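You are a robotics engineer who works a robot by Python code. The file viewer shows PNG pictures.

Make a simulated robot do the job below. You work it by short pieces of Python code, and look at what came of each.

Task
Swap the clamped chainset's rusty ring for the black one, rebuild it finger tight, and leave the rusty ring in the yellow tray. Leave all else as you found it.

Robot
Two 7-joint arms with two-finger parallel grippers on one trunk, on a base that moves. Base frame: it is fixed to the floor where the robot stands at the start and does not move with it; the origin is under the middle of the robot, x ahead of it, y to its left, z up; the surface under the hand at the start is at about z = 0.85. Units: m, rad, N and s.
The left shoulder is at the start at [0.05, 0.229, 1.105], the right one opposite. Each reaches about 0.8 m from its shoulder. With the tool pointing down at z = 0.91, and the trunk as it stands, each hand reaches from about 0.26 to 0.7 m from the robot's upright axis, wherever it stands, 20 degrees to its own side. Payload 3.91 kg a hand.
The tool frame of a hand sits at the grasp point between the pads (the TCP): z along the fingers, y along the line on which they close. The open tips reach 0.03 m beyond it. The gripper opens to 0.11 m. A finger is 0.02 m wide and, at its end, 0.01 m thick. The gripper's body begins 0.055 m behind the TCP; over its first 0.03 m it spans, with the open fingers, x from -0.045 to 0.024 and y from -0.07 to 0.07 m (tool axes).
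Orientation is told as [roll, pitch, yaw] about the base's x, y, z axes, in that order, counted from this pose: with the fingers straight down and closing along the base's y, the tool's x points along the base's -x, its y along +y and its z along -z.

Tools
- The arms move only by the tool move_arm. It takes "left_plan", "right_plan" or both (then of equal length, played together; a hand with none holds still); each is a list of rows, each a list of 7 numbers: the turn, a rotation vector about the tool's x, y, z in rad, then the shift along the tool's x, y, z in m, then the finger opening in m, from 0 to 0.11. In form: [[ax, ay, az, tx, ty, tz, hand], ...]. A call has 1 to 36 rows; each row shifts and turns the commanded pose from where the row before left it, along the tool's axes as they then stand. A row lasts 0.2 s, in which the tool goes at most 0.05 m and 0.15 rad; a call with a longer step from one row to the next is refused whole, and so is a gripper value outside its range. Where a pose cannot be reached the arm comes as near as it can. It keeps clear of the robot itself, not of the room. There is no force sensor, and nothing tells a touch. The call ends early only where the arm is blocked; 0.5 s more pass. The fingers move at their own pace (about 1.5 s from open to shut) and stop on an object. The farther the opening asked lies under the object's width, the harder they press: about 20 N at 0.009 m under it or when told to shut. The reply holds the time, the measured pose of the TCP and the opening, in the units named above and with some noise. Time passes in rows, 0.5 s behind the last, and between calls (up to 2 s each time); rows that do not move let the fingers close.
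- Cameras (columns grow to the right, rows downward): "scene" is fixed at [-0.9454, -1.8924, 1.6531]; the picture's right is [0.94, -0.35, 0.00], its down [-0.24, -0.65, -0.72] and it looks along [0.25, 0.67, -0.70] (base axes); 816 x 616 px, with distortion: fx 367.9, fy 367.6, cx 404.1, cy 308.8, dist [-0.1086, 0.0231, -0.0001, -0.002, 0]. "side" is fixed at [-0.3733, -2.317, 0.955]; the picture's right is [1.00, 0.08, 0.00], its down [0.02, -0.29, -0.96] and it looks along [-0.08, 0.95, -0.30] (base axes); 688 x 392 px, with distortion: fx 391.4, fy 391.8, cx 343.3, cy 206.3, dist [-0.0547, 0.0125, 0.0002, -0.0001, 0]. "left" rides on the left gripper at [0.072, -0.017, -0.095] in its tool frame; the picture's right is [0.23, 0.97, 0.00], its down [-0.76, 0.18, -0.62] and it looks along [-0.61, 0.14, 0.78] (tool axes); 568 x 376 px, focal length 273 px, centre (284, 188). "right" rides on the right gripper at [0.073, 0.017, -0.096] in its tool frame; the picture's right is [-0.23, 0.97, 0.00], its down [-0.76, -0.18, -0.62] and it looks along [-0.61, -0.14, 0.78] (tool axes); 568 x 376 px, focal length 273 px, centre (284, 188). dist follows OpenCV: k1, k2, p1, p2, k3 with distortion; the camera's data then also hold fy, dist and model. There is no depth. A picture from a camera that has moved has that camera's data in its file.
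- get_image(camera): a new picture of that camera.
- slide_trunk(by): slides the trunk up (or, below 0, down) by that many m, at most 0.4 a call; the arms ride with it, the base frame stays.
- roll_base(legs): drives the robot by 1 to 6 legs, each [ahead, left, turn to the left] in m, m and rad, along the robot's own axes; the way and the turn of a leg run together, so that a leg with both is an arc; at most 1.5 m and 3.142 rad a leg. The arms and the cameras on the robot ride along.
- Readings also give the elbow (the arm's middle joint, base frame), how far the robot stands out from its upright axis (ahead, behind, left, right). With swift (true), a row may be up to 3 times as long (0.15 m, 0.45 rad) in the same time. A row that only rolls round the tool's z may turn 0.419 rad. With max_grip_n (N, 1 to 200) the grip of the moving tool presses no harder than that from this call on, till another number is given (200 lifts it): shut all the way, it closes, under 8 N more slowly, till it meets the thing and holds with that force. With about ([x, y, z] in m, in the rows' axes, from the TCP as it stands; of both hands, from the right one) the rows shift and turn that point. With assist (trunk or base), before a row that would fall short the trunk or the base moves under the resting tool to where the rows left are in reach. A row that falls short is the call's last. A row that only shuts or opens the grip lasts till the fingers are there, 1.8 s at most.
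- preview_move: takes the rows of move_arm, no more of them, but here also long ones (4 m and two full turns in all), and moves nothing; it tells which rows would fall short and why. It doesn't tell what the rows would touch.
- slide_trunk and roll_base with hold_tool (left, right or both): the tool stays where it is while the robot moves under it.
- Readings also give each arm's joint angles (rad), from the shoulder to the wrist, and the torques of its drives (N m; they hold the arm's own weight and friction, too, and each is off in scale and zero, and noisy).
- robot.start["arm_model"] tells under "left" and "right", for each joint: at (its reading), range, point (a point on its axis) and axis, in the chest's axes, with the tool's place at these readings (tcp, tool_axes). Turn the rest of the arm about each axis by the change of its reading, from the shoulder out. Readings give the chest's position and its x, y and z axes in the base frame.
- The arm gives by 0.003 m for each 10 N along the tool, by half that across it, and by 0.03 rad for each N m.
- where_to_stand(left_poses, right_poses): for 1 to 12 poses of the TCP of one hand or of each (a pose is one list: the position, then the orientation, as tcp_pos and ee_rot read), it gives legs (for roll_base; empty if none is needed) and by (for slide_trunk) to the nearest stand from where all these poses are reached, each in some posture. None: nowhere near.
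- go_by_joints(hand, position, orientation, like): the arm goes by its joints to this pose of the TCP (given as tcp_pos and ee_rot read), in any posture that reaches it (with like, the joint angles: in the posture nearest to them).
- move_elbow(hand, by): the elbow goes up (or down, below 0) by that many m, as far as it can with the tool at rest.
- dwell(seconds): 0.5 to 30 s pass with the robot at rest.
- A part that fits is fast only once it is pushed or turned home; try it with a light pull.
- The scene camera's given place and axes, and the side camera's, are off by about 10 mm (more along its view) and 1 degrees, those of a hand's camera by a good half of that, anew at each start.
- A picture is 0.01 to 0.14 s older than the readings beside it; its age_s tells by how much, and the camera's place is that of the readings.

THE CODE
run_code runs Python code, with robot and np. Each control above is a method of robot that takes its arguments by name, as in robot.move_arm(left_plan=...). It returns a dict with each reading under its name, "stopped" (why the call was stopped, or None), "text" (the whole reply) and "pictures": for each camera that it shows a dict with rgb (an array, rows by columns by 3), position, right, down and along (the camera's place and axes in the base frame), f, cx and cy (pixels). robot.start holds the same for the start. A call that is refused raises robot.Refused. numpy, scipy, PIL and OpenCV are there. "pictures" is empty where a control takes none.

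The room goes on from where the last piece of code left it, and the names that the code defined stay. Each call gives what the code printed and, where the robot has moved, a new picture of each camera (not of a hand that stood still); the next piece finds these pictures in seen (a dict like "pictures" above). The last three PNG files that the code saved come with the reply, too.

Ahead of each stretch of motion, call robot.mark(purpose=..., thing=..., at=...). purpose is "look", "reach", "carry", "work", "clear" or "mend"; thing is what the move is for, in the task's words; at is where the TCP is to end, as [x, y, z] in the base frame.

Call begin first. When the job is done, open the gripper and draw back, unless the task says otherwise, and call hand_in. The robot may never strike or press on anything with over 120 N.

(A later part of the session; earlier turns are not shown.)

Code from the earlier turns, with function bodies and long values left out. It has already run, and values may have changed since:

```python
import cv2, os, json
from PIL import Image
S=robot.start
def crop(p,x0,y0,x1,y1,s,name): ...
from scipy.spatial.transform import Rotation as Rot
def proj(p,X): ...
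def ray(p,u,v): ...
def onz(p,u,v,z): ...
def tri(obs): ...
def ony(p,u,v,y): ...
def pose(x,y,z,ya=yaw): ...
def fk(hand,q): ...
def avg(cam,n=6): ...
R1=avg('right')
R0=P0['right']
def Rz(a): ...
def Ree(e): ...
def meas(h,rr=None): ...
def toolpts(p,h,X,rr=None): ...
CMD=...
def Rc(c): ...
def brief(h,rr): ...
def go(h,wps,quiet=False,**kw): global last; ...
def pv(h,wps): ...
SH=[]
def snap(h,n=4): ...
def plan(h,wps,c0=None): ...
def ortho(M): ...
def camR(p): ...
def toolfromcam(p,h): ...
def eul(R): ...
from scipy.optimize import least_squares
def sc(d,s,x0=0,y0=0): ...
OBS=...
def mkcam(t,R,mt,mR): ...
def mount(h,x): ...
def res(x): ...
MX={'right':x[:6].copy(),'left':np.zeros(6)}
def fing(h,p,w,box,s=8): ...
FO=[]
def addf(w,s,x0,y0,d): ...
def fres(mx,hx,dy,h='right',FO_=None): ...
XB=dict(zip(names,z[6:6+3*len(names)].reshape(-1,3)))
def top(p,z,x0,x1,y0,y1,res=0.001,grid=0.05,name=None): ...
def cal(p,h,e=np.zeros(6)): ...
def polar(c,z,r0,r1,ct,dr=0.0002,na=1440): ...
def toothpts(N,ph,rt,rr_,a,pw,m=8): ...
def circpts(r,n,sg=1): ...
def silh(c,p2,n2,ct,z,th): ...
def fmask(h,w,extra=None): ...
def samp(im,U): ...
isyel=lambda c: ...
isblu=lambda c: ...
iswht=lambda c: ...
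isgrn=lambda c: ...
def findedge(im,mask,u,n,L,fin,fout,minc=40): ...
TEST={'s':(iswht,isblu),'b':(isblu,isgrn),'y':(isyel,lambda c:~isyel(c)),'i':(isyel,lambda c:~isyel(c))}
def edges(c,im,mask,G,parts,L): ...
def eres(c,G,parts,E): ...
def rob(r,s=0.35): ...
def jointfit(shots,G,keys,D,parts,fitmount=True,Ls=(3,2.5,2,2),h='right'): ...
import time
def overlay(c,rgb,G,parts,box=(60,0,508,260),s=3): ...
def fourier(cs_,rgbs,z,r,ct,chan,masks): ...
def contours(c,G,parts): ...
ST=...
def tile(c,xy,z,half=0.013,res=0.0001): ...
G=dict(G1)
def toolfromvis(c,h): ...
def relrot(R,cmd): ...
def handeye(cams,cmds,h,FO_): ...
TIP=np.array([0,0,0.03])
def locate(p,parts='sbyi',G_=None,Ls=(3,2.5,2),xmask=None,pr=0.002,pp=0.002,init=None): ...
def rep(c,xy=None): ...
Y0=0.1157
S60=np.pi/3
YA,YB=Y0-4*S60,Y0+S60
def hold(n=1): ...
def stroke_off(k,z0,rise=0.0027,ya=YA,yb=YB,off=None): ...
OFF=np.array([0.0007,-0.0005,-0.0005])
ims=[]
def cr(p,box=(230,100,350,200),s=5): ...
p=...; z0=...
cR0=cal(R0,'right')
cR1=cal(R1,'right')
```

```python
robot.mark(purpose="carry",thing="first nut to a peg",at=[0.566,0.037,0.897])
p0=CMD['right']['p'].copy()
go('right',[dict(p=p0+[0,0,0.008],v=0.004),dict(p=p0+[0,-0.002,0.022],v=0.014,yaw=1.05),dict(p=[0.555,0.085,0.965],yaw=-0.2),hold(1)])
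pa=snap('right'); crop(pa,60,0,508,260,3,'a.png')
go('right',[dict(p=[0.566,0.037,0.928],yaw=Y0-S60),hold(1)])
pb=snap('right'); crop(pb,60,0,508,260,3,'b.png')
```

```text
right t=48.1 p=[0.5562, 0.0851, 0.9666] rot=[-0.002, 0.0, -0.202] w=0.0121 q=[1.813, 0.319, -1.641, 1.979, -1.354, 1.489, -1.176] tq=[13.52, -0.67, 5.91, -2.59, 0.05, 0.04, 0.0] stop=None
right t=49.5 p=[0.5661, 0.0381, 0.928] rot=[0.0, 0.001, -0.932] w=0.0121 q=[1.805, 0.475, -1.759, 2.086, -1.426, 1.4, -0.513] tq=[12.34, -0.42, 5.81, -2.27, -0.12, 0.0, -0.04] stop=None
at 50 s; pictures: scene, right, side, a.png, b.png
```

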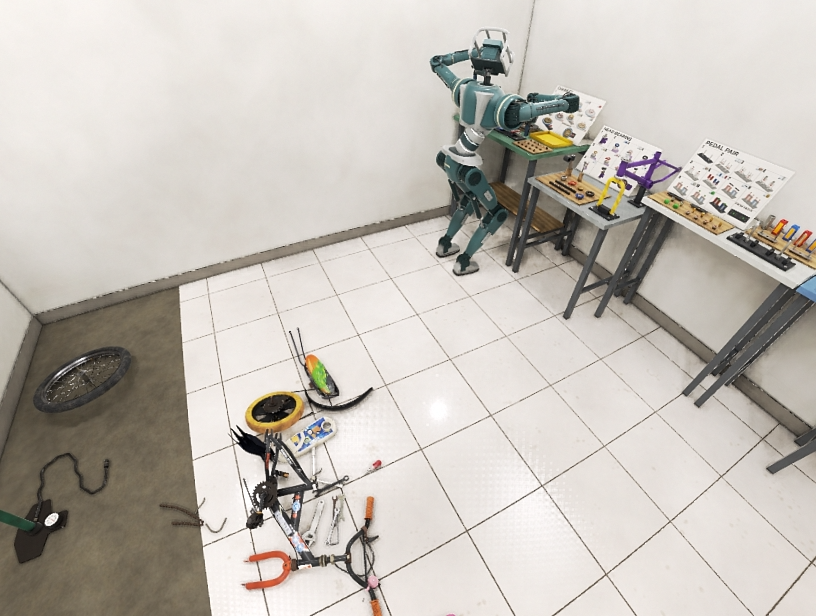

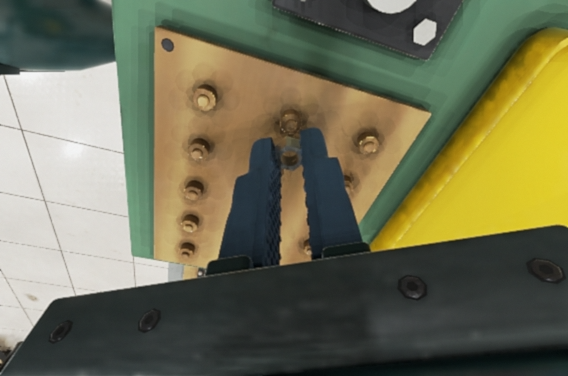

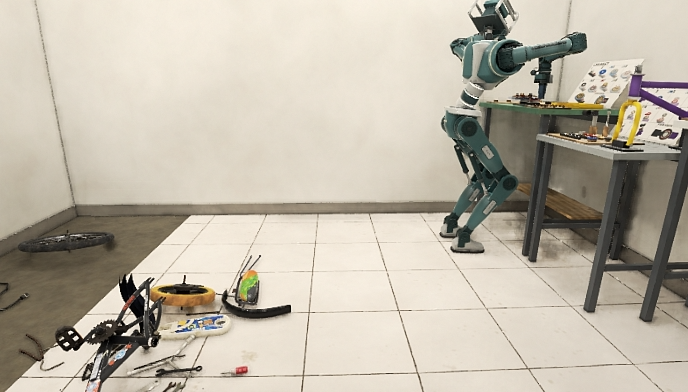

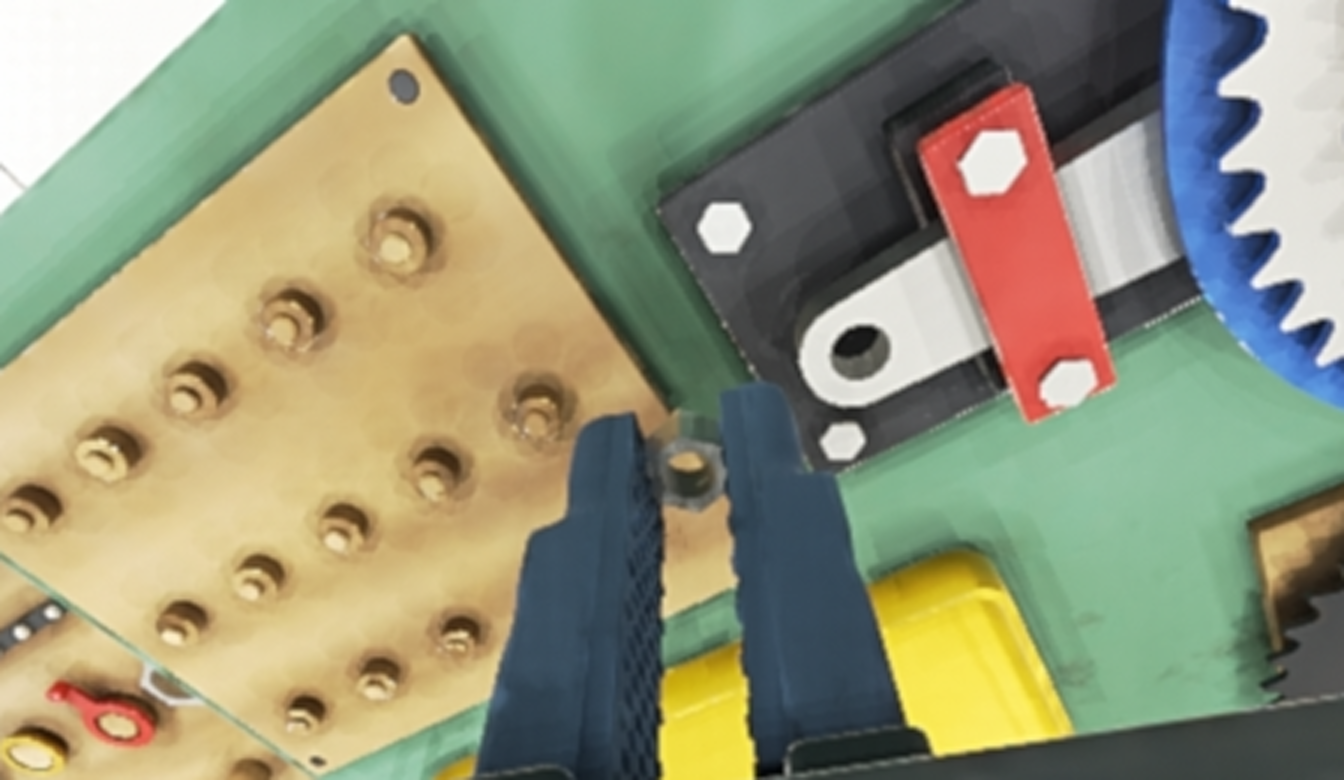

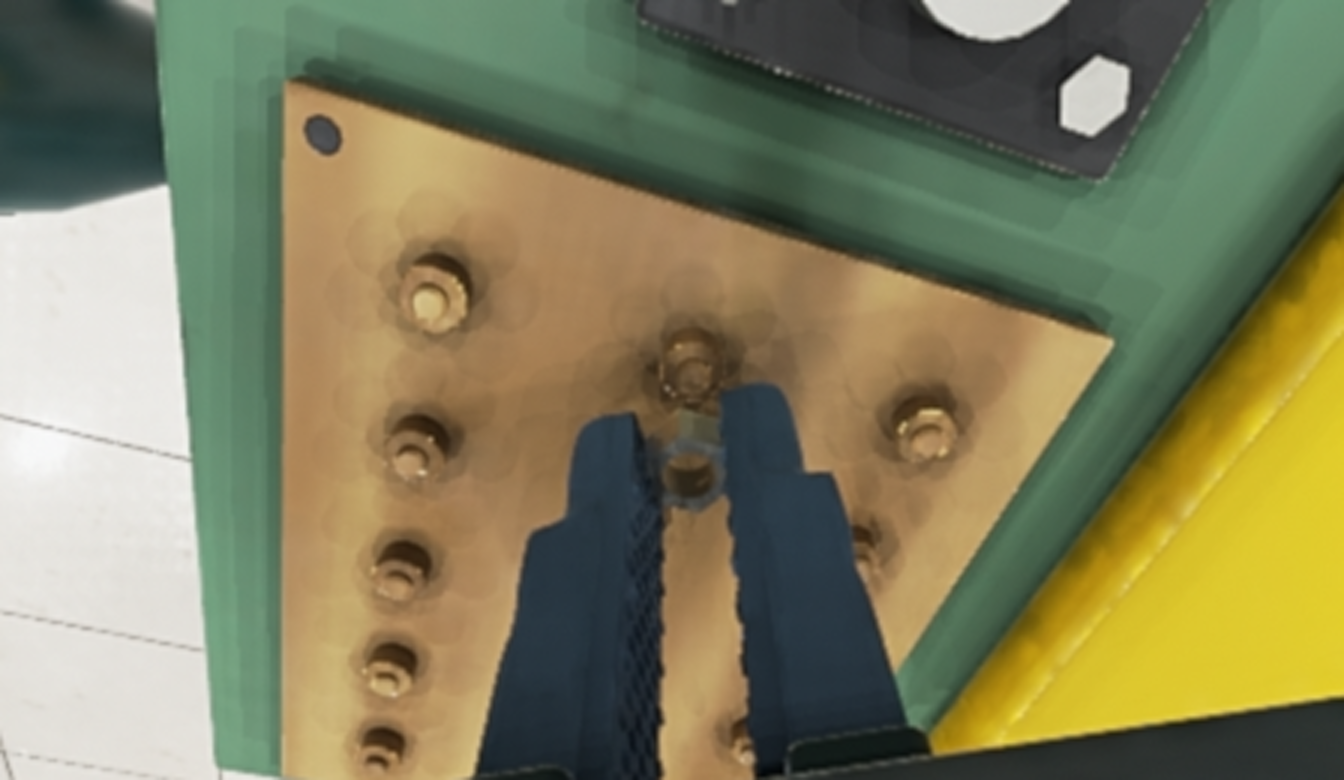

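```python
iswood=lambda c:(c[...,0]>90)&(c[...,0]>1.08*c[...,1])&(c[...,1]>1.15*c[...,2])
B=dict(x=0.5745,y=-0.0325,ph=0.1157,hx=0.08,hy=0.0975,z=0.856,px=0.0,py=0.0,dx=0.05,dy=0.035,zp=0.871)
def b2w(B,u,v): 
    c,s=np.cos(B['ph']),np.sin(B['ph']); return np.stack([B['x']+c*u-s*v,B['y']+s*u+c*v],-1)
def peg(r,k,B_=None):
    B_=B_ or B; return b2w(B_,B_['px']+(r-1)*B_['dx'],B_['py']+(2-k)*B_['dy'])
def bcont(c,B):
    t=np.linspace(-0.96,0.96,40); o=np.ones(40); z=0*o
    u=np.r_[o,-o,t,t]*B['hx']; v=np.r_[t,t,o,-o]*B['hy']; n=np.c_[np.r_[o,-o,z,z],np.r_[z,z,o,-o]]@Rz(B['ph'])[:2,:2].T
    return silh(c,b2w(B,u,v),n,np.zeros(2),B['z'],0)
PO=[(pa,sc({(0,0):(395,248),(0,1):(284,327),(0,2):(184,399),(0,3):(99,461),(0,4):(22,517),(1,0):(537,421),(1,1):(428,483),(1,2):(335,537),(1,3):(251,587),(1,4):(174,630),(2,2):(456,642),(2,3):(373,686),(2,4):(299,720)},3,60),sc(dict(K3=(724,227),K4=(843,441),K1=(992,161),K2=(1067,383),S1=(403,86)),3,60)),
    (pb,sc({(0,0):(427,303),(0,1):(409,462),(0,2):(396,582),(0,3):(386,682),(0,4):(378,761),(1,0):(693,376),(2,0):(929,440)},3,60),sc(dict(K4=(1094,96),S1=(323,134)),3,60))]
KN=['K1','K2','K3','K4','S1']
fixed=[(SH[i]['c'],OBS[i][1]) for i in range(3)]
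K0=np.array([XB['K1'],[0.598,0.157,0.892],XB['K3'],XB['K4'],XB['S1']])
bk=list(B); mt,mR=mount('right',MX['right'])
def cmdcam(p,e,off=OFF):
    mt,mR=mount(p['h'],MX[p['h']]); return mkcam(p['cmd']['p']+off+e[:3],Rot.from_rotvec(e[3:]).as_matrix()@Rc(p['cmd']),mt,mR)
x=np.r_[[B[k] for k in bk],K0.ravel(),np.zeros(12)]; nb=len(bk)
def unpack(x): return dict(zip(bk,x[:nb])),dict(zip(KN,x[nb:nb+15].reshape(5,3))),x[nb+15:].reshape(2,6)
E=None
for L in(None,8,4,2.5,2.5):
    b,K,D_=unpack(x)
    if L: E=[findedge(p['rgb'].astype(np.float32),fmask('right',0.0121),*bcont(cmdcam(p,e),b),L,iswood,lambda c:c[...,0]<256,30) for (p,_,_),e in zip(PO,D_)]
    def f(x):
        b,K,D_=unpack(x*1e-3); o=[(D_/np.array([.0006]*3+[.002]*3)).ravel(),[b['px']/0.003,b['py']/0.003,(b['hx']-0.08)/0.01,(b['hy']-0.0975)/0.01,(b['z']-K['S1'][2]+0.0005)/0.001]]
        for i,((p,d,kk),e) in enumerate(zip(PO,D_)):
            c=cmdcam(p,e)
            o+=[(proj(c,np.r_[peg(*k,b),b['zp']])-d[k])/0.4 for k in d]+[(proj(c,K[k])-kk[k])/0.4 for k in kk]
            if E: u,n=bcont(c,b); o.append(rob(np.einsum('ij,ij->i',E[i][0]-u,n)[E[i][1]]))
        for c,d in fixed: o+=[(proj(c,K[k])-d[k])/0.5 for k in d if k in K]
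        return np.concatenate(o)
    s=least_squares(f,x*1e3); x=s.x*1e-3
B,KP,D_=unpack(x); print(s.cost,{k:round(float(v),4) for k,v in B.items()},KP,D_*1000,[e[1].sum() for e in E],sep='\n')
def circ(im,c,xy,z,r,box,s,col=(255,0,0),n=24):
    a=np.arange(n)*2*np.pi/n
    for q in (proj(c,np.c_[xy[0]+r*np.cos(a),xy[1]+r*np.sin(a),np.full(n,z)])-box[:2])*s-0.5: cv2.circle(im,tuple(q.round().astype(int)),1,col,-1)
ims=[]
for (p,_,_),e,box in zip(PO,D_,[(60,60,260,200),(170,70,400,210)]):
    c=cmdcam(p,e); im=cr(p,box,6)
    for r_ in range(3):
        for k in range(5):
            circ(im,c,peg(r_,k),B['zp'],0.0025,np.array(box),6,n=12); circ(im,c,peg(r_,k),B['zp']-0.006,0.006,np.array(box),6,(0,0,255),n=12); circ(im,c,peg(r_,k),B['z'],0.006,np.array(box),6,(0,255,0),n=12)
    ims.append(im)
Image.fromarray(ims[0]).save('a.png');Image.fromarray(ims[1]).save('b.png')
print(peg(1,0))
```

```text
68.37189006295655
{'x': 0.5779, 'y': -0.0361, 'ph': 0.1178, 'hx': 0.0829, 'hy': 0.1006, 'z': 0.855, 'px': -0.0008, 'py': -0.0002, 'dx': 0.0523, 'dy': 0.0361, 'zp': 0.8639}
{'K1': array([0.5469, 0.1507, 0.8894]), 'K2': array([0.599 , 0.1568, 0.8895]), 'K3': array([0.546 , 0.0989, 0.8573]), 'K4': array([0.6121, 0.1069, 0.8575]), 'S1': array([0.4912, 0.0479, 0.8549])}
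[[-0.5714  0.1974  0.464  -1.359  -1.1839 -1.1669]
 [ 0.2021 -0.1762 -0.9369  0.9597 -2.2449  0.1958]]
[np.int64(93), np.int64(93)]
[0.5686 0.0353]
at 50 s; pictures: a.png, b.png
```

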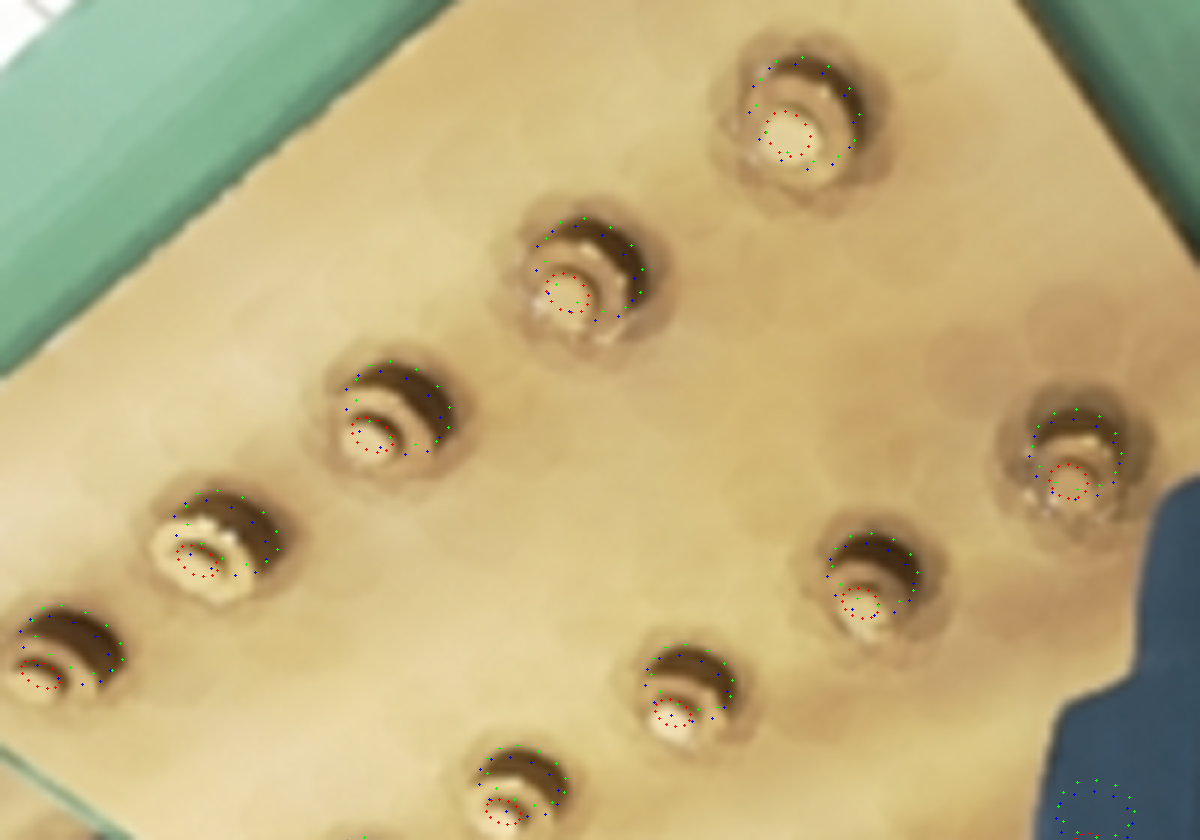

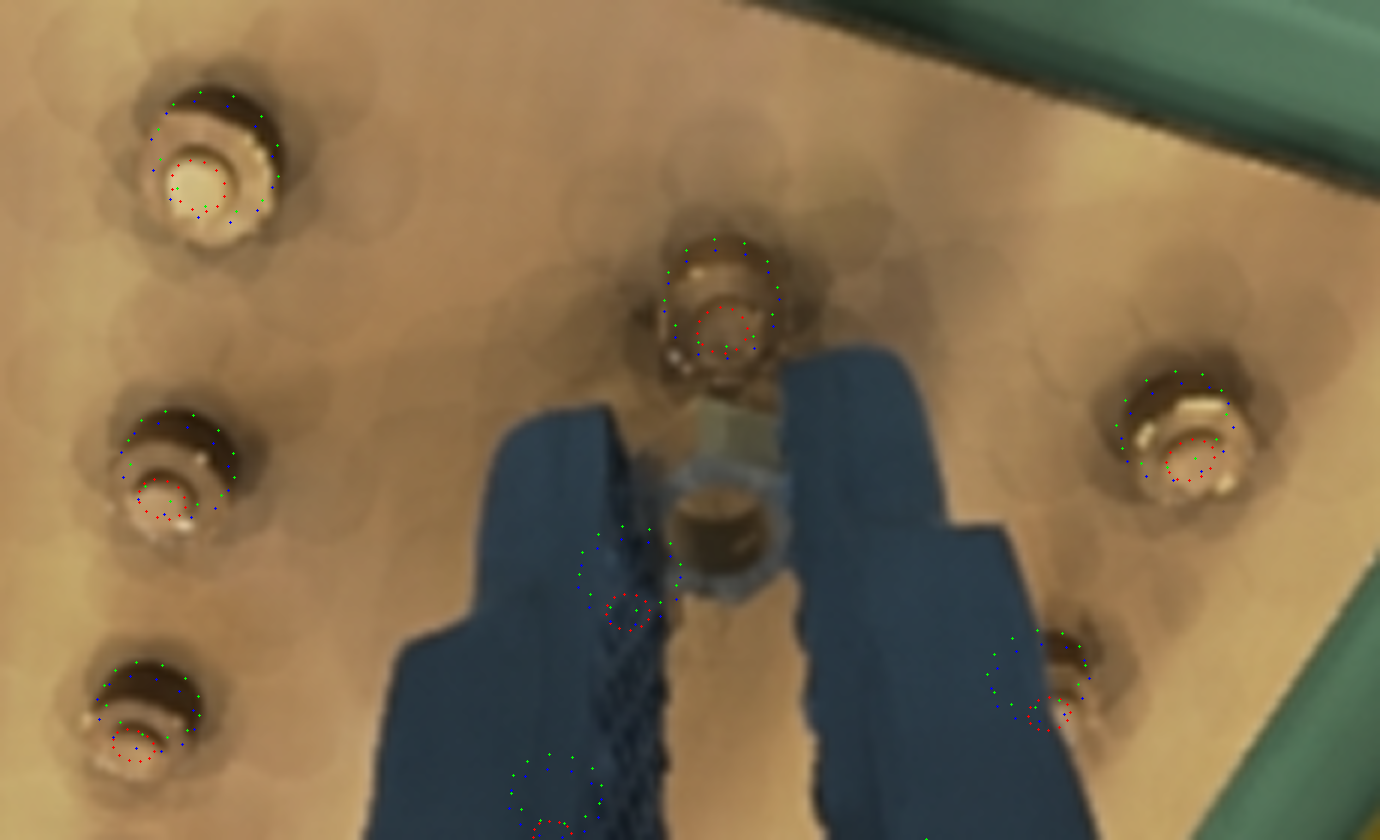

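```python
G.update({'B'+k:v for k,v in B.items()}); G.update(Brp=0.0065,Bzs=0.862)
getB=lambda G:{k[1:]:v for k,v in G.items() if k[0]=='B'}
PEGS=[(r_,k) for r_ in range(3) for k in range(5)]
_cont=contours
def pedc(c,b,z,sg,dirs=None):
    P_=np.array([peg(r_,k,b) for r_,k in PEGS]); d=c.get('pos0',c['position'])[:2]-P_; a=np.arctan2(d[:,1],d[:,0])[:,None]+np.linspace(-0.9,0.9,5)[None]
    e=np.stack([np.cos(a),np.sin(a)],-1); return silh(c,(P_[:,None]+b['rp']*e).reshape(-1,2),sg*e.reshape(-1,2),np.zeros(2),z,0)
def contours(c,G,parts):
    out=[]
    for k in parts:
        if k in 'sbyi': out+=_cont(c,G,k)
        elif k=='B': out.append(bcont(c,getB(G)))
        elif k=='P': out.append(pedc(c,getB(G),G['Bzs'],1))
        elif k=='Q': out.append(pedc(c,getB(G),G['Bz'],-1))
        else: out.append(XC[k](c,G))
    return out
XC={}
isdark=lambda c:(c[...,0]<125)&(c[...,0]>c[...,2]*1.3)
TEST.update(B=(iswood,lambda c:~iswood(c)|(c[...,0]<110)),P=(iswood,isdark),Q=(iswood,isdark))
LMAX={'P':1.75,'Q':1.75}
def edges(c,im,mask,G,parts,L):
    return [findedge(im,mask,u,n,min(L,LMAX.get(k,9)),*TEST[k],minc=30) for k,(u,n) in zip(parts,contours(c,G,parts))]
from scipy.sparse import lil_matrix
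def globalfit(shots,parts,pts,G,keys,KP,h='right',Ls=(3,2,2),fitmount=True,FO_=None):
    G=dict(G); KN=list(KP); ims=[p['rgb'].astype(np.float32) for p in shots]; ms=[fmask(h,p['rr'][h+'_grip_width']) for p in shots]
    scl=np.array([300 if k in('sp','yp') else 10 if k.endswith('ph') else 1 for k in keys])*1e-3
    base=[]
    for p in shots:
        t,R=toolfromcam(p,h)
        if 'cmd' in p: t=0.5*(t+p['cmd']['p']+OFFS[h]); R=Rot.from_rotvec(0.35*relrot(R,p['cmd'])).as_matrix()@Rc(p['cmd'])
        base.append((t,R))
    g0=np.array([G[k] for k in keys])/scl; nk=len(keys); n0=nk+6+3*len(KN)
    x=np.r_[g0,MX[h]*1e3,np.concatenate([KP[k] for k in KN]+[[]])*1e3,np.zeros(6*len(shots))]
    def un(x):
        g=dict(G); g.update(zip(keys,x[:nk]*scl)); m=x[nk:nk+6]*1e-3; K=dict(zip(KN,x[nk+6:n0].reshape(-1,3)*1e-3)); d=x[n0:].reshape(-1,6)*1e-3
        cs=[mkcam(t+e[:3],Rot.from_rotvec(e[3:]).as_matrix()@R,*mount(h,m)) for (t,R),e in zip(base,d)]
        return g,m,K,d,cs
    g,m,K,d,cs=un(x)
    for i,p in enumerate(shots):
        if 'c' in p:
            t,R=toolfromvis(p['c'],h); x[n0+6*i:n0+6*i+6]=np.r_[t-base[i][0],Rot.from_matrix(R@base[i][1].T).as_rotvec()]*1e3
    for L in Ls:
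        g,m,K,d,cs=un(x); E=[edges(c,im,mk,g,pa_,L) for c,im,mk,pa_ in zip(cs,ims,ms,parts)]
        def blocks(x):
            g,m,K,d,cs=un(x); o=[]; b=getB(g)
            for p,c,e,pa_,pt,dd in zip(shots,cs,E,parts,pts,d):
                r_=[rob(eres(c,g,pa_,e))*0.7] if pa_ else []
                r_+=[(proj(c,K[k] if k in K else np.r_[peg(*k,b),b['zp']])-pt[k])/0.6 for k in pt if k in K or isinstance(k,tuple)]
                r_.append(dd/np.array([p.get('sig',.0005)]*3+[.0015,.0015,.003])); o.append(np.concatenate(r_))
            o.append(np.r_[(x[:nk]-g0)/4,fres(m,0.0094,0.0008,h,FO_ or FO)/0.7,m[3:]/0.01] if fitmount else np.r_[(x[:nk]-g0)/4,(m-MX[h])/1e-6])
            return o
        bl=blocks(x); Sp=np.zeros((sum(map(len,bl)),len(x)),int); Sp[:,:n0]=1; i0=0
        for i,b_ in enumerate(bl[:-1]): Sp[i0:i0+len(b_),n0+6*i:n0+6*i+6]=1; i0+=len(b_)
        from scipy.optimize._numdiff import approx_derivative,group_columns
        grp=group_columns(Sp); ff=lambda x:np.concatenate(blocks(x))
        s=least_squares(ff,x,jac=lambda x:approx_derivative(ff,x,method='2-point',abs_step=1e-4,sparsity=(Sp,grp)).toarray(),max_nfev=7); x=s.x
    g,m,K,d,cs=un(x); sd=np.sqrt(np.diag(np.linalg.pinv(s.jac.T@s.jac)))
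    print([[int(ok.sum()) for _,ok in e] for e in E],[float(np.median(np.abs(eres(c,g,pa_,e))).round(2)) for c,e,pa_ in zip(cs,E,parts) if pa_])
    print({k:(round(float(g[k]),4),round(float(s_),2)) for k,s_ in zip(keys,sd)}); print('mount',m*1000,sd[nk:nk+6]); print(K); print(d*1000)
    for c,p in zip(cs,shots): c['rgb']=p['rgb']
    return g,m,K,cs
OFFS={'right':OFF,'left':np.zeros(3)}
pa['c']=cmdcam(pa,D_[0]); pb['c']=cmdcam(pb,D_[1])
R0['rr']=S; R0['sig']=0.0015; R1['rr']={'right_grip_width':0.11}
shots=SH[:5]+[pa,pb,R0]
parts=['sbyiB','sbyiB','sbyi','sbyi','sbyi','sbBPQ','BPQ','sbB']
pts=[OBS[0][1],OBS[1][1],OBS[2][1],{}, {},{**PO[0][1],**PO[0][2]},{**PO[1][1],**PO[1][2]},OBS[5][1]]
t0=time.time()
keys=[k for k in G if k not in('sa','ya','sp','yp','sth','yth')]
G2,m2,K2,cs2=globalfit(shots,parts,pts,G,keys,KP,Ls=(3.5,2.5,2)); print(time.time()-t0, peg(1,0,getB(G2)))
Image.fromarray(overlay(cs2[5],pa['rgb'],G2,'sbBPQ')).save('a.png');Image.fromarray(overlay(cs2[6],pb['rgb'],G2,'BPQ')).save('b.png')
t,R=toolfromvis(cs2[6],'right'); print('tip now',t+R@TIP)
```

```text
[[204, 55, 139, 52, 88], [195, 42, 177, 77, 13], [208, 39, 194, 82], [240, 70, 179, 67], [209, 47, 146, 46], [84, 18, 78, 45, 60], [93, 29, 27], [127, 7, 152]] [0.08, 0.09, 0.11, 0.13, 0.14, 0.13, 0.11, 0.12]
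{'sx': (0.5584, 0.25), 'sy': (0.2809, 0.26), 'sz': (0.8976, 0.43), 'sph': (0.0119, 0.18), 'srt': (0.0958, 0.21), 'srr': (0.0879, 0.18), 'br': (0.1006, 0.21), 'bz': (0.8915, 0.45), 'yx': (0.5584, 0.25), 'yy': (0.2809, 0.25), 'yz': (0.9126, 0.41), 'yph': (0.1168, 0.18), 'yrt': (0.0652, 0.17), 'yrr': (0.0574, 0.12), 'yri': (0.0338, 0.07), 'Bx': (0.5779, 0.45), 'By': (-0.0353, 0.54), 'Bph': (0.1159, 0.19), 'Bhx': (0.0829, 0.2), 'Bhy': (0.1005, 0.26), 'Bz': (0.8556, 0.53), 'Bpx': (-0.0005, 0.12), 'Bpy': (-0.0006, 0.23), 'Bdx': (0.0524, 0.17), 'Bdy': (0.0363, 0.1), 'Bzp': (0.864, 0.59), 'Brp': (0.0065, 0.17), 'Bzs': (0.8629, 0.54)}
mount [-2.5995 -3.242   5.1389 -0.3895  1.8029  3.0507] [0.1642 0.1817 0.2524 0.6725 0.7323 1.7899]
{'K1': array([0.5472, 0.1512, 0.8909]), 'K2': array([0.5991, 0.157 , 0.8907]), 'K3': array([0.5463, 0.0995, 0.8586]), 'K4': array([0.6122, 0.1074, 0.8587]), 'S1': array([0.4915, 0.0487, 0.8559])}
[[ 0.4038  0.6359 -0.0544  0.1898 -0.7123 -0.4585]
 [ 0.0603 -0.3712 -0.3947 -0.2685 -0.2775  4.4875]
 [-0.4211  0.3035 -0.0832  0.6051 -0.2021  3.1032]
 [-0.0344 -0.3712  0.4284  0.8098 -0.661  -0.0019]
 [ 0.2142 -0.3235  0.1231 -0.0446 -1.0077 -2.4546]
 [-0.5387 -0.1851 -0.1309 -0.782  -0.3578 -3.4233]
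 [ 0.3769  0.4518 -0.0376  0.6845 -0.6726 -1.6302]
 [-0.0337 -0.797   0.8575  1.6032  0.6541 -0.8315]]
27.58919644355774 [0.5692 0.0361]
tip now [0.5672 0.037  0.8971]
at 50 s; pictures: a.png, b.png
```

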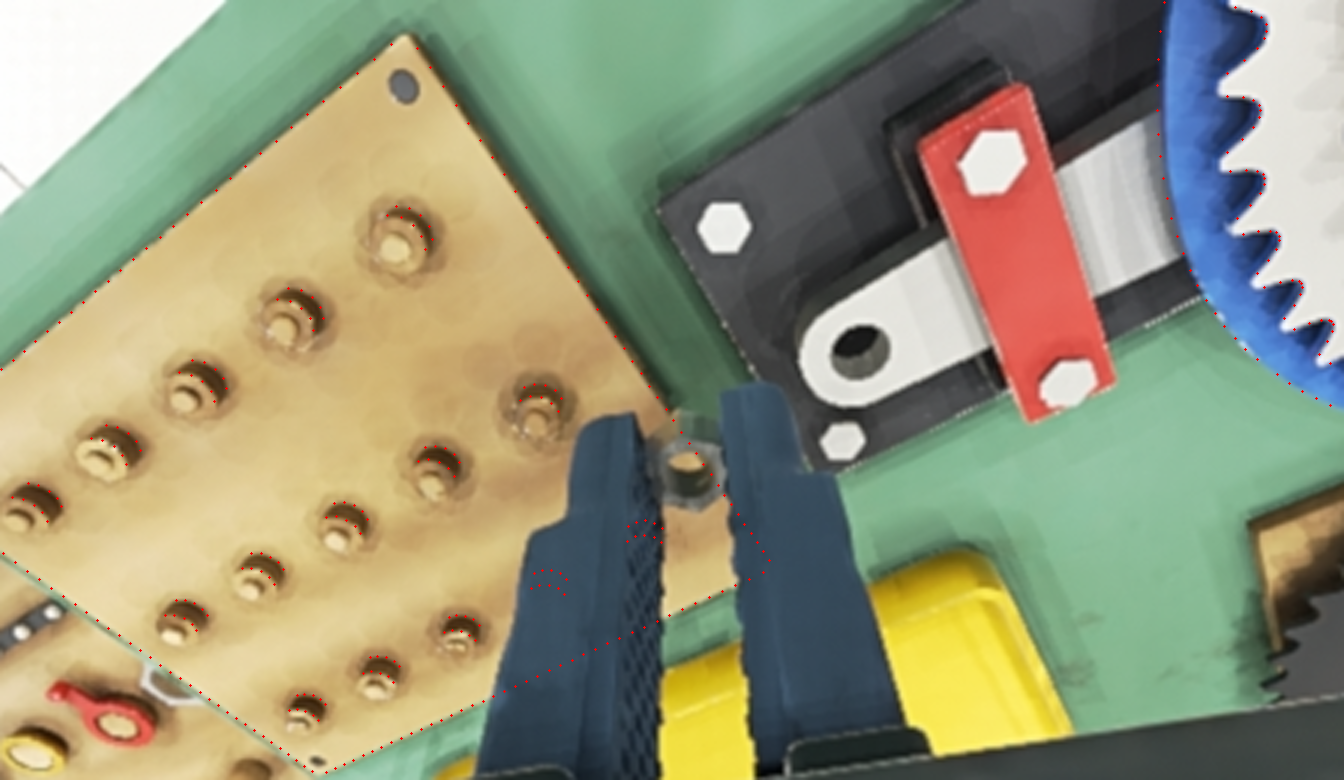

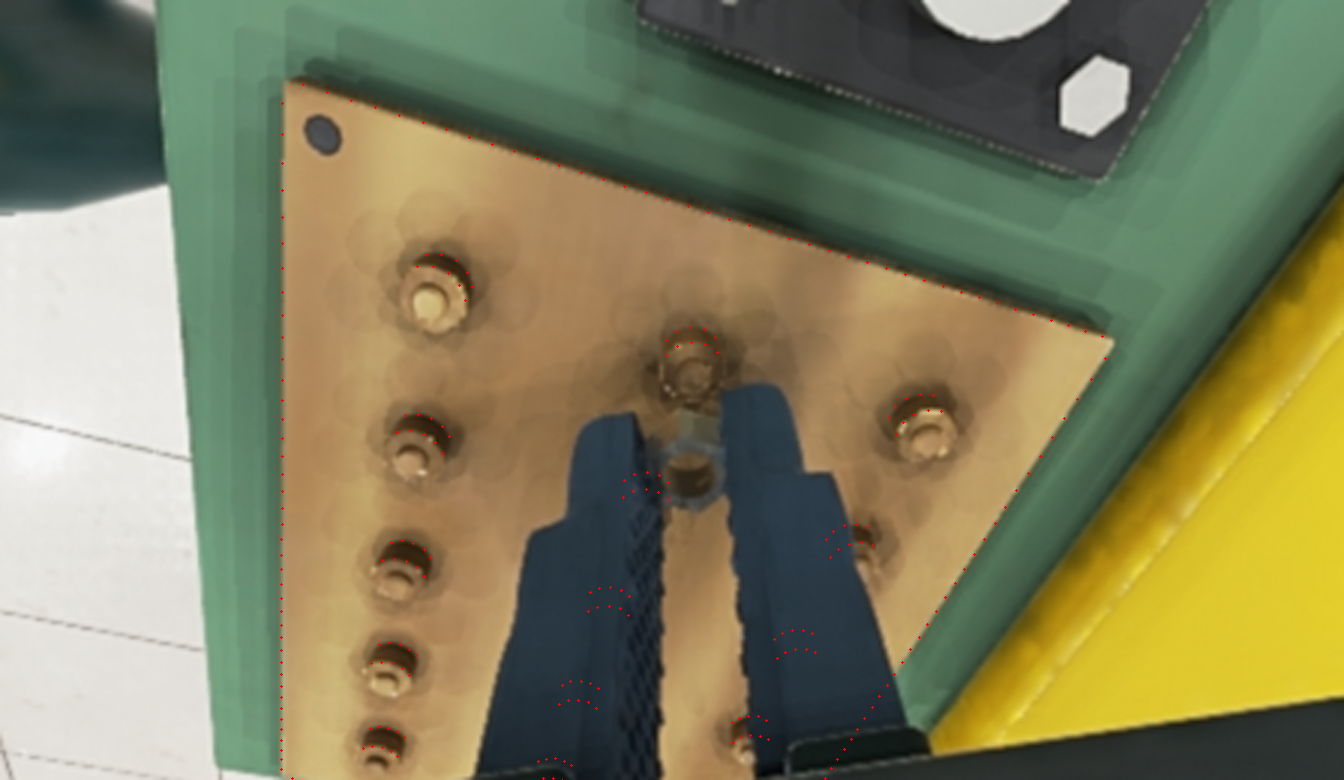

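```python
G=dict(G2); MX['right']=m2.copy(); B=getB(G)
RS=0.0437
ST={k:np.array([G['sx']+RS*np.cos(G['sph']+np.radians(a)),G['sy']+RS*np.sin(G['sph']+np.radians(a))]) for k,a in zip('DCBAE',[24,96,168,240,312])}
for p in SH[4:12]: rep(locate(p),ST['A'])
rep(locate(pb,'BPQ'),peg(1,0))
o=pb['c']['off']
go('right',[dict(p=np.r_[peg(1,0)-o[:2],0.905],v=0.012),dict(p=np.r_[peg(1,0)-o[:2],0.8938],v=0.004),hold(1)])
p=snap('right'); c=locate(p,'BPQ'); rep(c,peg(1,0)); Image.fromarray(overlay(c,p['rgb'],G,'BPQ',box=(150,60,420,220),s=4)).save('a.png')
```

```text
tip [0.5368 0.2434 0.9138] off [ 0.49 -0.53 -0.1 ] rot [ 0.2 -2.  -3. ] n [210, 47, 147, 46] med 0.14 err [-0.18  0.59]
tip [0.5369 0.2435 0.9138] off [ 0.59 -0.4  -0.13] rot [ 0.8 -2.2 -3. ] n [225, 48, 140, 37] med 0.16 err [-0.08  0.72]
tip [0.5371 0.2427 0.9142] off [ 0.74 -1.22 -0.1 ] rot [-0.3 -5.6  0.6] n [163, 25, 113, 57] med 0.11 err [ 0.07 -0.1 ]
tip [0.5374 0.2435 0.9146] off [ 1.04 -0.38 -0.25] rot [  3.5  -4.9 -10.6] n [258, 65, 143, 0] med 0.14 err [0.37 0.74]
tip [0.5374 0.2435 0.9147] off [ 1.04 -0.38 -2.05] rot [ 1.8 -5.  -2.1] n [257, 66, 146, 0] med 0.12 err [0.37 0.74]
tip [0.5374 0.2436 0.9154] off [ 1.15 -0.01 -2.02] rot [  5.4   0.6 -11. ] n [259, 66, 145, 0] med 0.13 err [0.38 0.81]
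tip [0.5374 0.2435 0.9158] off [ 1.14 -0.08 -2.42] rot [ 0.5 -3.8 -7.2] n [259, 66, 144, 0] med 0.13 err [0.37 0.74]
tip [0.5374 0.2435 0.9171] off [ 1.13 -0.08 -1.92] rot [ 6.9 -2.5 -1.8] n [259, 68, 146, 0] med 0.13 err [0.36 0.74]
tip [0.5672 0.0371 0.8973] off [ 1.23  0.12 -0.7 ] rot [ 2.2 -0.7 -1.4] n [93, 29, 27] med 0.10 err [-1.92  1.06]
right t=50.8 p=[0.5681, 0.036, 0.8964] rot=[0.003, -0.002, -0.928] w=0.0121 q=[1.744, 0.471, -1.808, 2.082, -1.511, 1.356, -0.508] tq=[11.13, -0.46, 4.56, -1.31, -0.12, -0.28, 0.09] stop=None
tip [0.5691 0.0355 0.8652] off [ 1.2  -0.41  1.42] rot [ 2.9 -1.9  1.3] n [85, 27, 21] med 0.14 err [-0.03 -0.52]
at 51 s; pictures: scene, right, side, a.png
```

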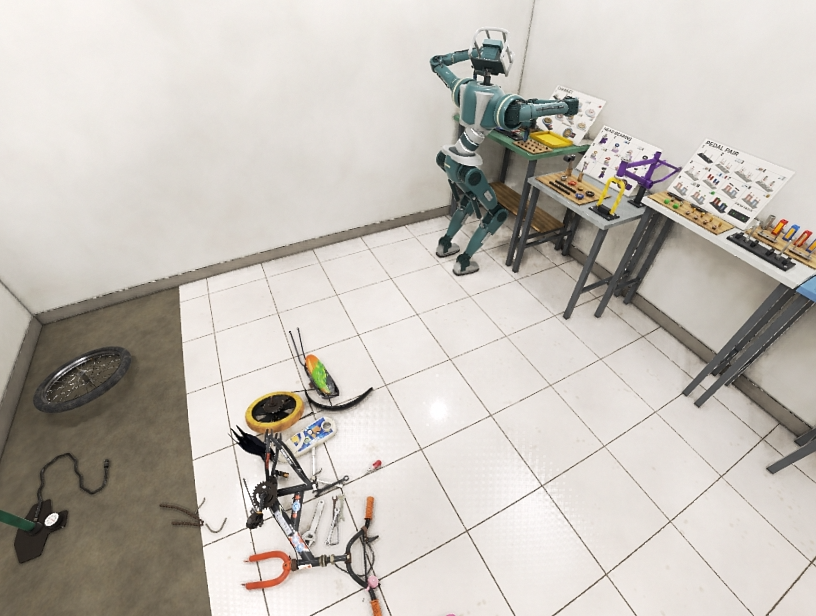

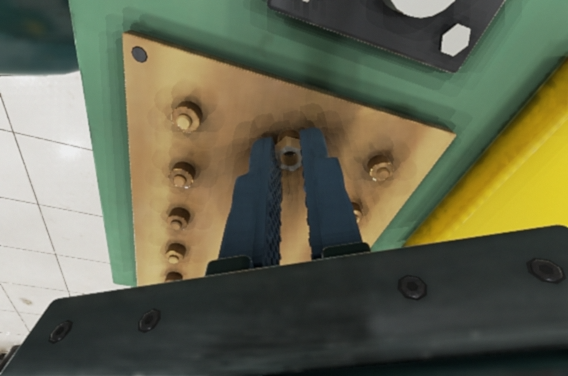

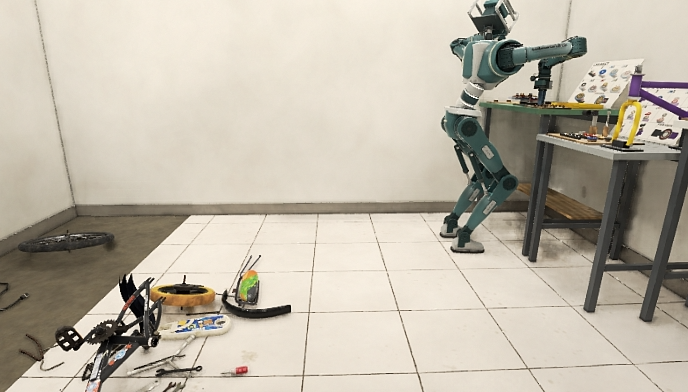

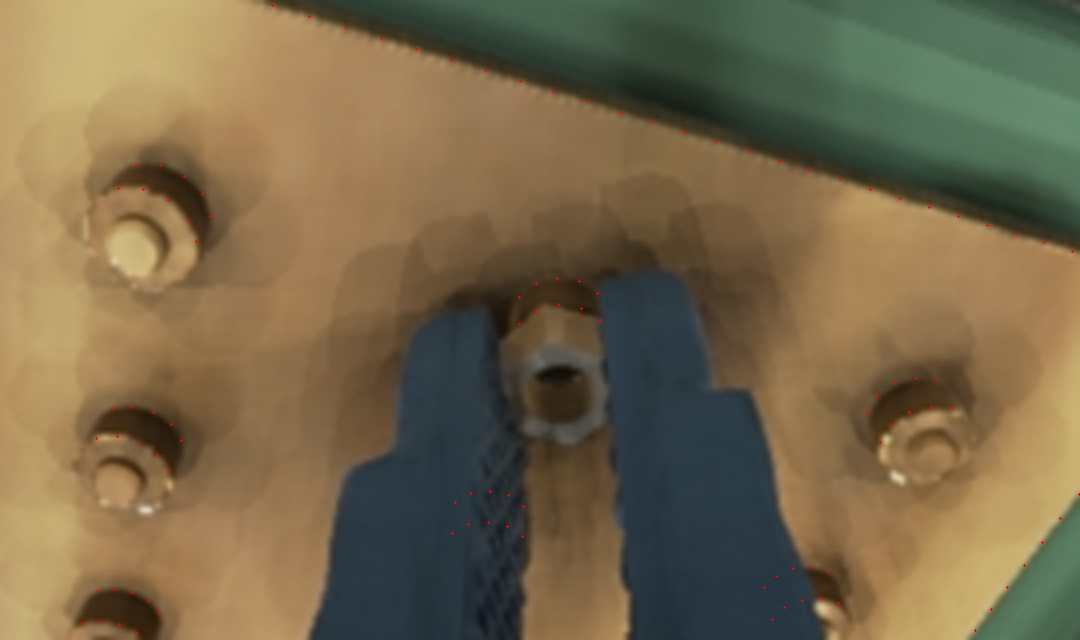

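```python
p=snap('right',10); c=locate(p,'BPQ'); rep(c,peg(1,0))
box=np.array((160,90,410,200)); s_=6; im=cr(p,box,s_); im=np.clip(im.astype(float)*1.35,0,255).astype(np.uint8); raw=im.copy()
for rk in[(0,0),(0,1),(2,0),(1,0)]:
    circ(im,c,peg(*rk),0.8665,0.003,box,s_,n=16); circ(im,c,peg(*rk),B['zs'],0.0065,box,s_,(0,0,255),n=20); circ(im,c,peg(*rk),B['zs'],0.003,box,s_,(0,255,0),n=12)
def hexa(im,c,zt,box,s_,xo=0,col=(255,255,0),af=0.014):
    a=np.arange(6)*S60; X=np.c_[xo+af/np.sqrt(3)*np.cos(a),af/np.sqrt(3)*np.sin(a),np.full(6,zt)]
    for q in (proj(c,c['t']+X@c['R'].T)-box[:2])*s_-0.5: cv2.circle(im,tuple(q.round().astype(int)),2,col,-1)
hexa(im,c,0.0312,box,s_); hexa(im,c,0.0232,box,s_,col=(0,255,255))
Image.fromarray(np.vstack([raw,im])).save('a.png')
```

```text
tip [0.5691 0.0355 0.8652] off [ 1.2  -0.41  1.42] rot [ 2.9 -1.9  1.2] n [85, 27, 21] med 0.14 err [-0.03 -0.52]
at 51 s; pictures: a.png
```

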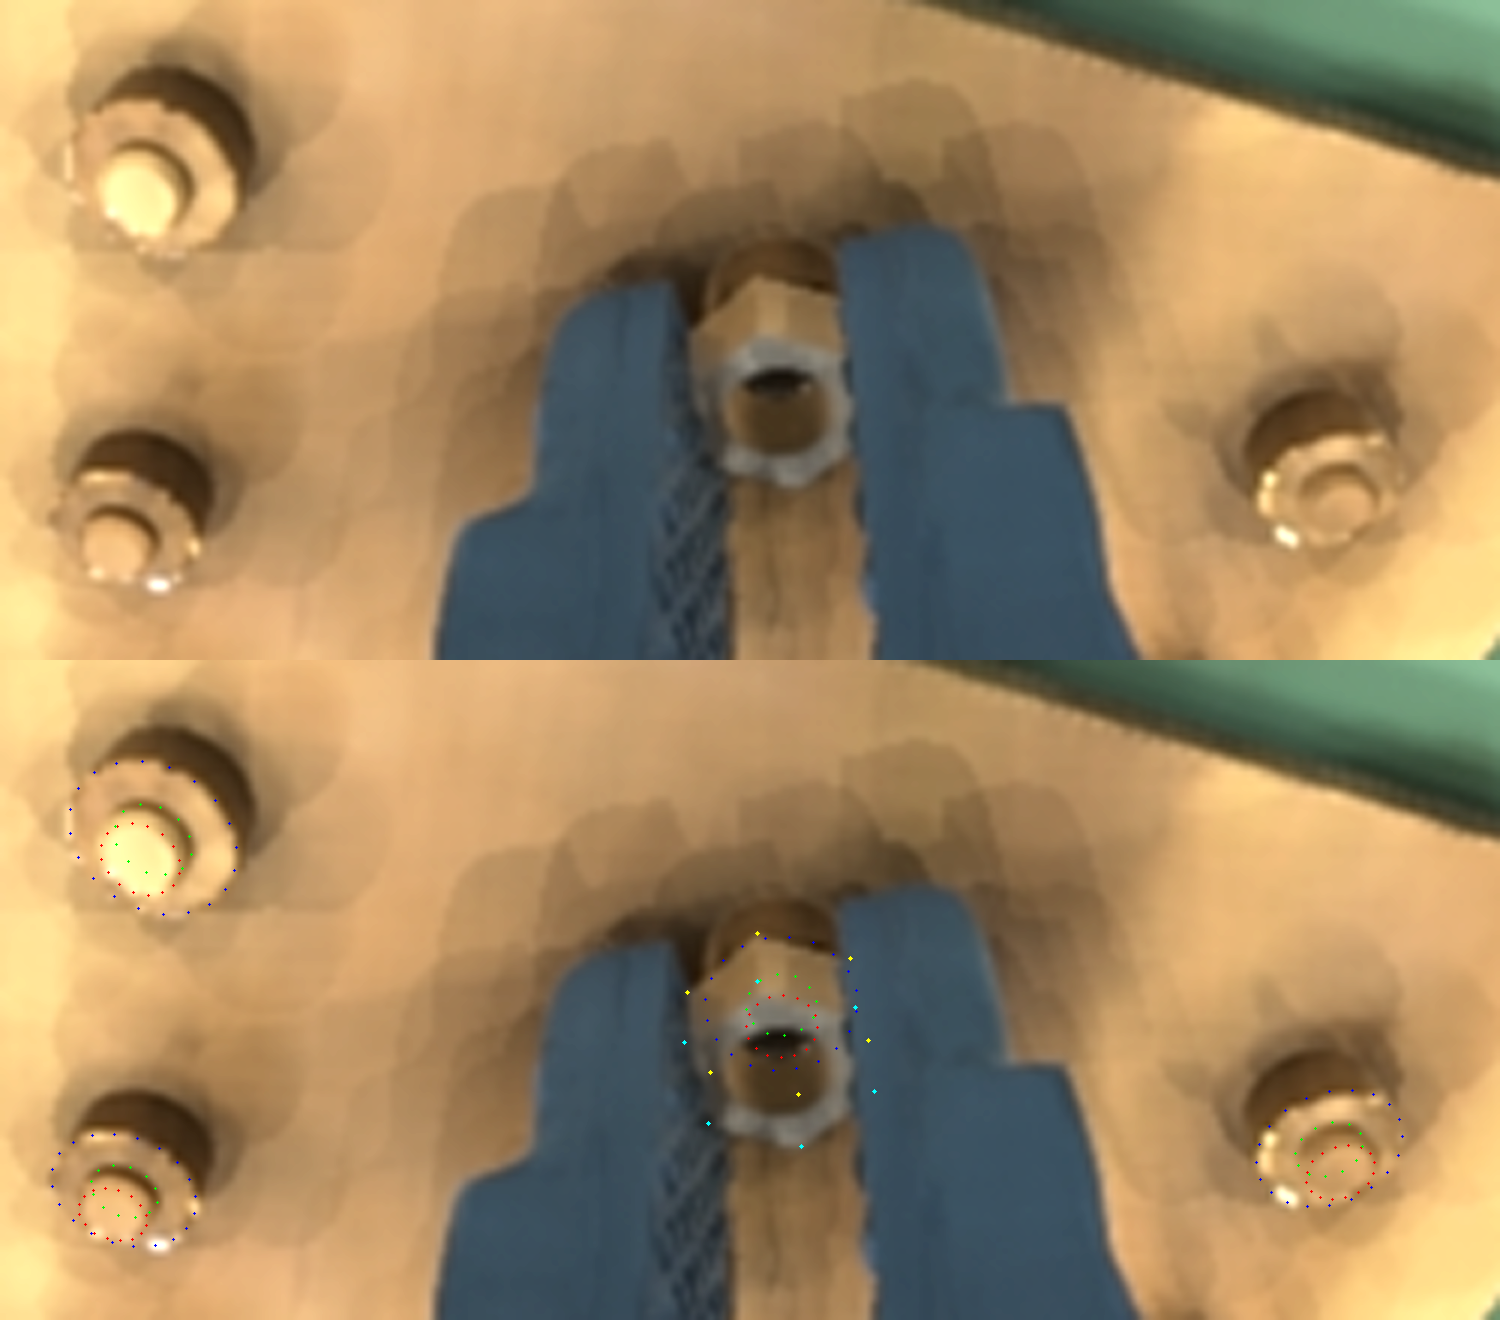

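```python
RS=0.0434
ST={k:np.array([G['sx']+RS*np.cos(G['sph']+np.radians(a)),G['sy']+RS*np.sin(G['sph']+np.radians(a))]) for k,a in zip('DCBAE',[24,96,168,240,312])}
OFF=np.array([0.0006,-0.0005,-0.0001]); OFFS['right']=OFF
ZN=0.9445
PLACED={'nutA':dict(peg=(1,0),p=CMD['right']['p'].copy(),yaw=CMD['right']['yaw'])}
def arc(h,p1,y1,zmid,w=None,v=0.035,n=None,p0=None,y0=None):
    """flowing path from the present commanded point to p1; rises early, sinks late; yaw spread on the way"""
    p0=CMD[h]['p'] if p0 is None else np.array(p0); y0=CMD[h]['yaw'] if y0 is None else y0; p1=np.array(p1,float)
    d=np.linalg.norm(p1[:2]-p0[:2])
    n=n or max(3,int(np.ceil(max((1.5*d+abs(zmid-p0[2])+abs(zmid-p1[2]))/0.045,d*1.5/v,abs(y1-y0)/0.146))))
    out=[]
    for i in range(1,n+1):
        s=i/n; e=s*s*(3-2*s); up=1-(1-min(1,s/0.4))**2; dn=max(0,(s-0.65)/0.35)**2
        z=p0[2]+(zmid-p0[2])*up+(p1[2]-zmid)*dn
        wp=dict(p=[*(p0[:2]+(p1[:2]-p0[:2])*e),z],yaw=y0+(y1-y0)*s,v=0.0495)
        if w is not None: wp['w']=w
        out.append(wp)
    return out
def to_nut(k,relieve=0.0015):
    h='right'; p0=CMD[h]['p'].copy()
    robot.mark(purpose="clear",thing="nut on its peg",at=list(p0+[0,0,0.02]))
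    go(h,[dict(p=p0+[0,0,relieve]),dict(w=0.022)],quiet=True); q=snap(h)
    robot.mark(purpose="reach",thing="next nut on the chainset",at=[*ST[k],ZN])
    xy=ST[k]-OFF[:2]; p1=p0+[0,0,0.016]
    go(h,[dict(p=p1,v=0.008)]+arc(h,np.r_[xy,0.958],YA,0.968,w=0.024,p0=p1)+[dict(p=np.r_[xy,ZN],v=0.005),hold(1)])
    p=snap(h); c=locate(p); rep(c,ST[k]); return q,p,c
q,p,c=to_nut('E')
Image.fromarray(np.hstack([cr(q),cr(p)])).save('a.png')
```

```text
right t=57.2 p=[0.5891, 0.2492, 0.9453] rot=[0.001, -0.001, 2.208] w=0.0241 q=[1.976, -0.264, -1.934, 1.286, -1.038, 1.271, 2.445] tq=[13.04, 3.17, 5.15, -3.28, -0.17, -0.08, 0.09] stop=None
tip [0.588  0.2496 0.9155] off [0.73 0.12 0.99] rot [-0.3  2.7 -1.7] n [242, 57, 103, 1] med 0.12 err [0.13 0.62]
at 57 s; pictures: scene, right, side, a.png
```

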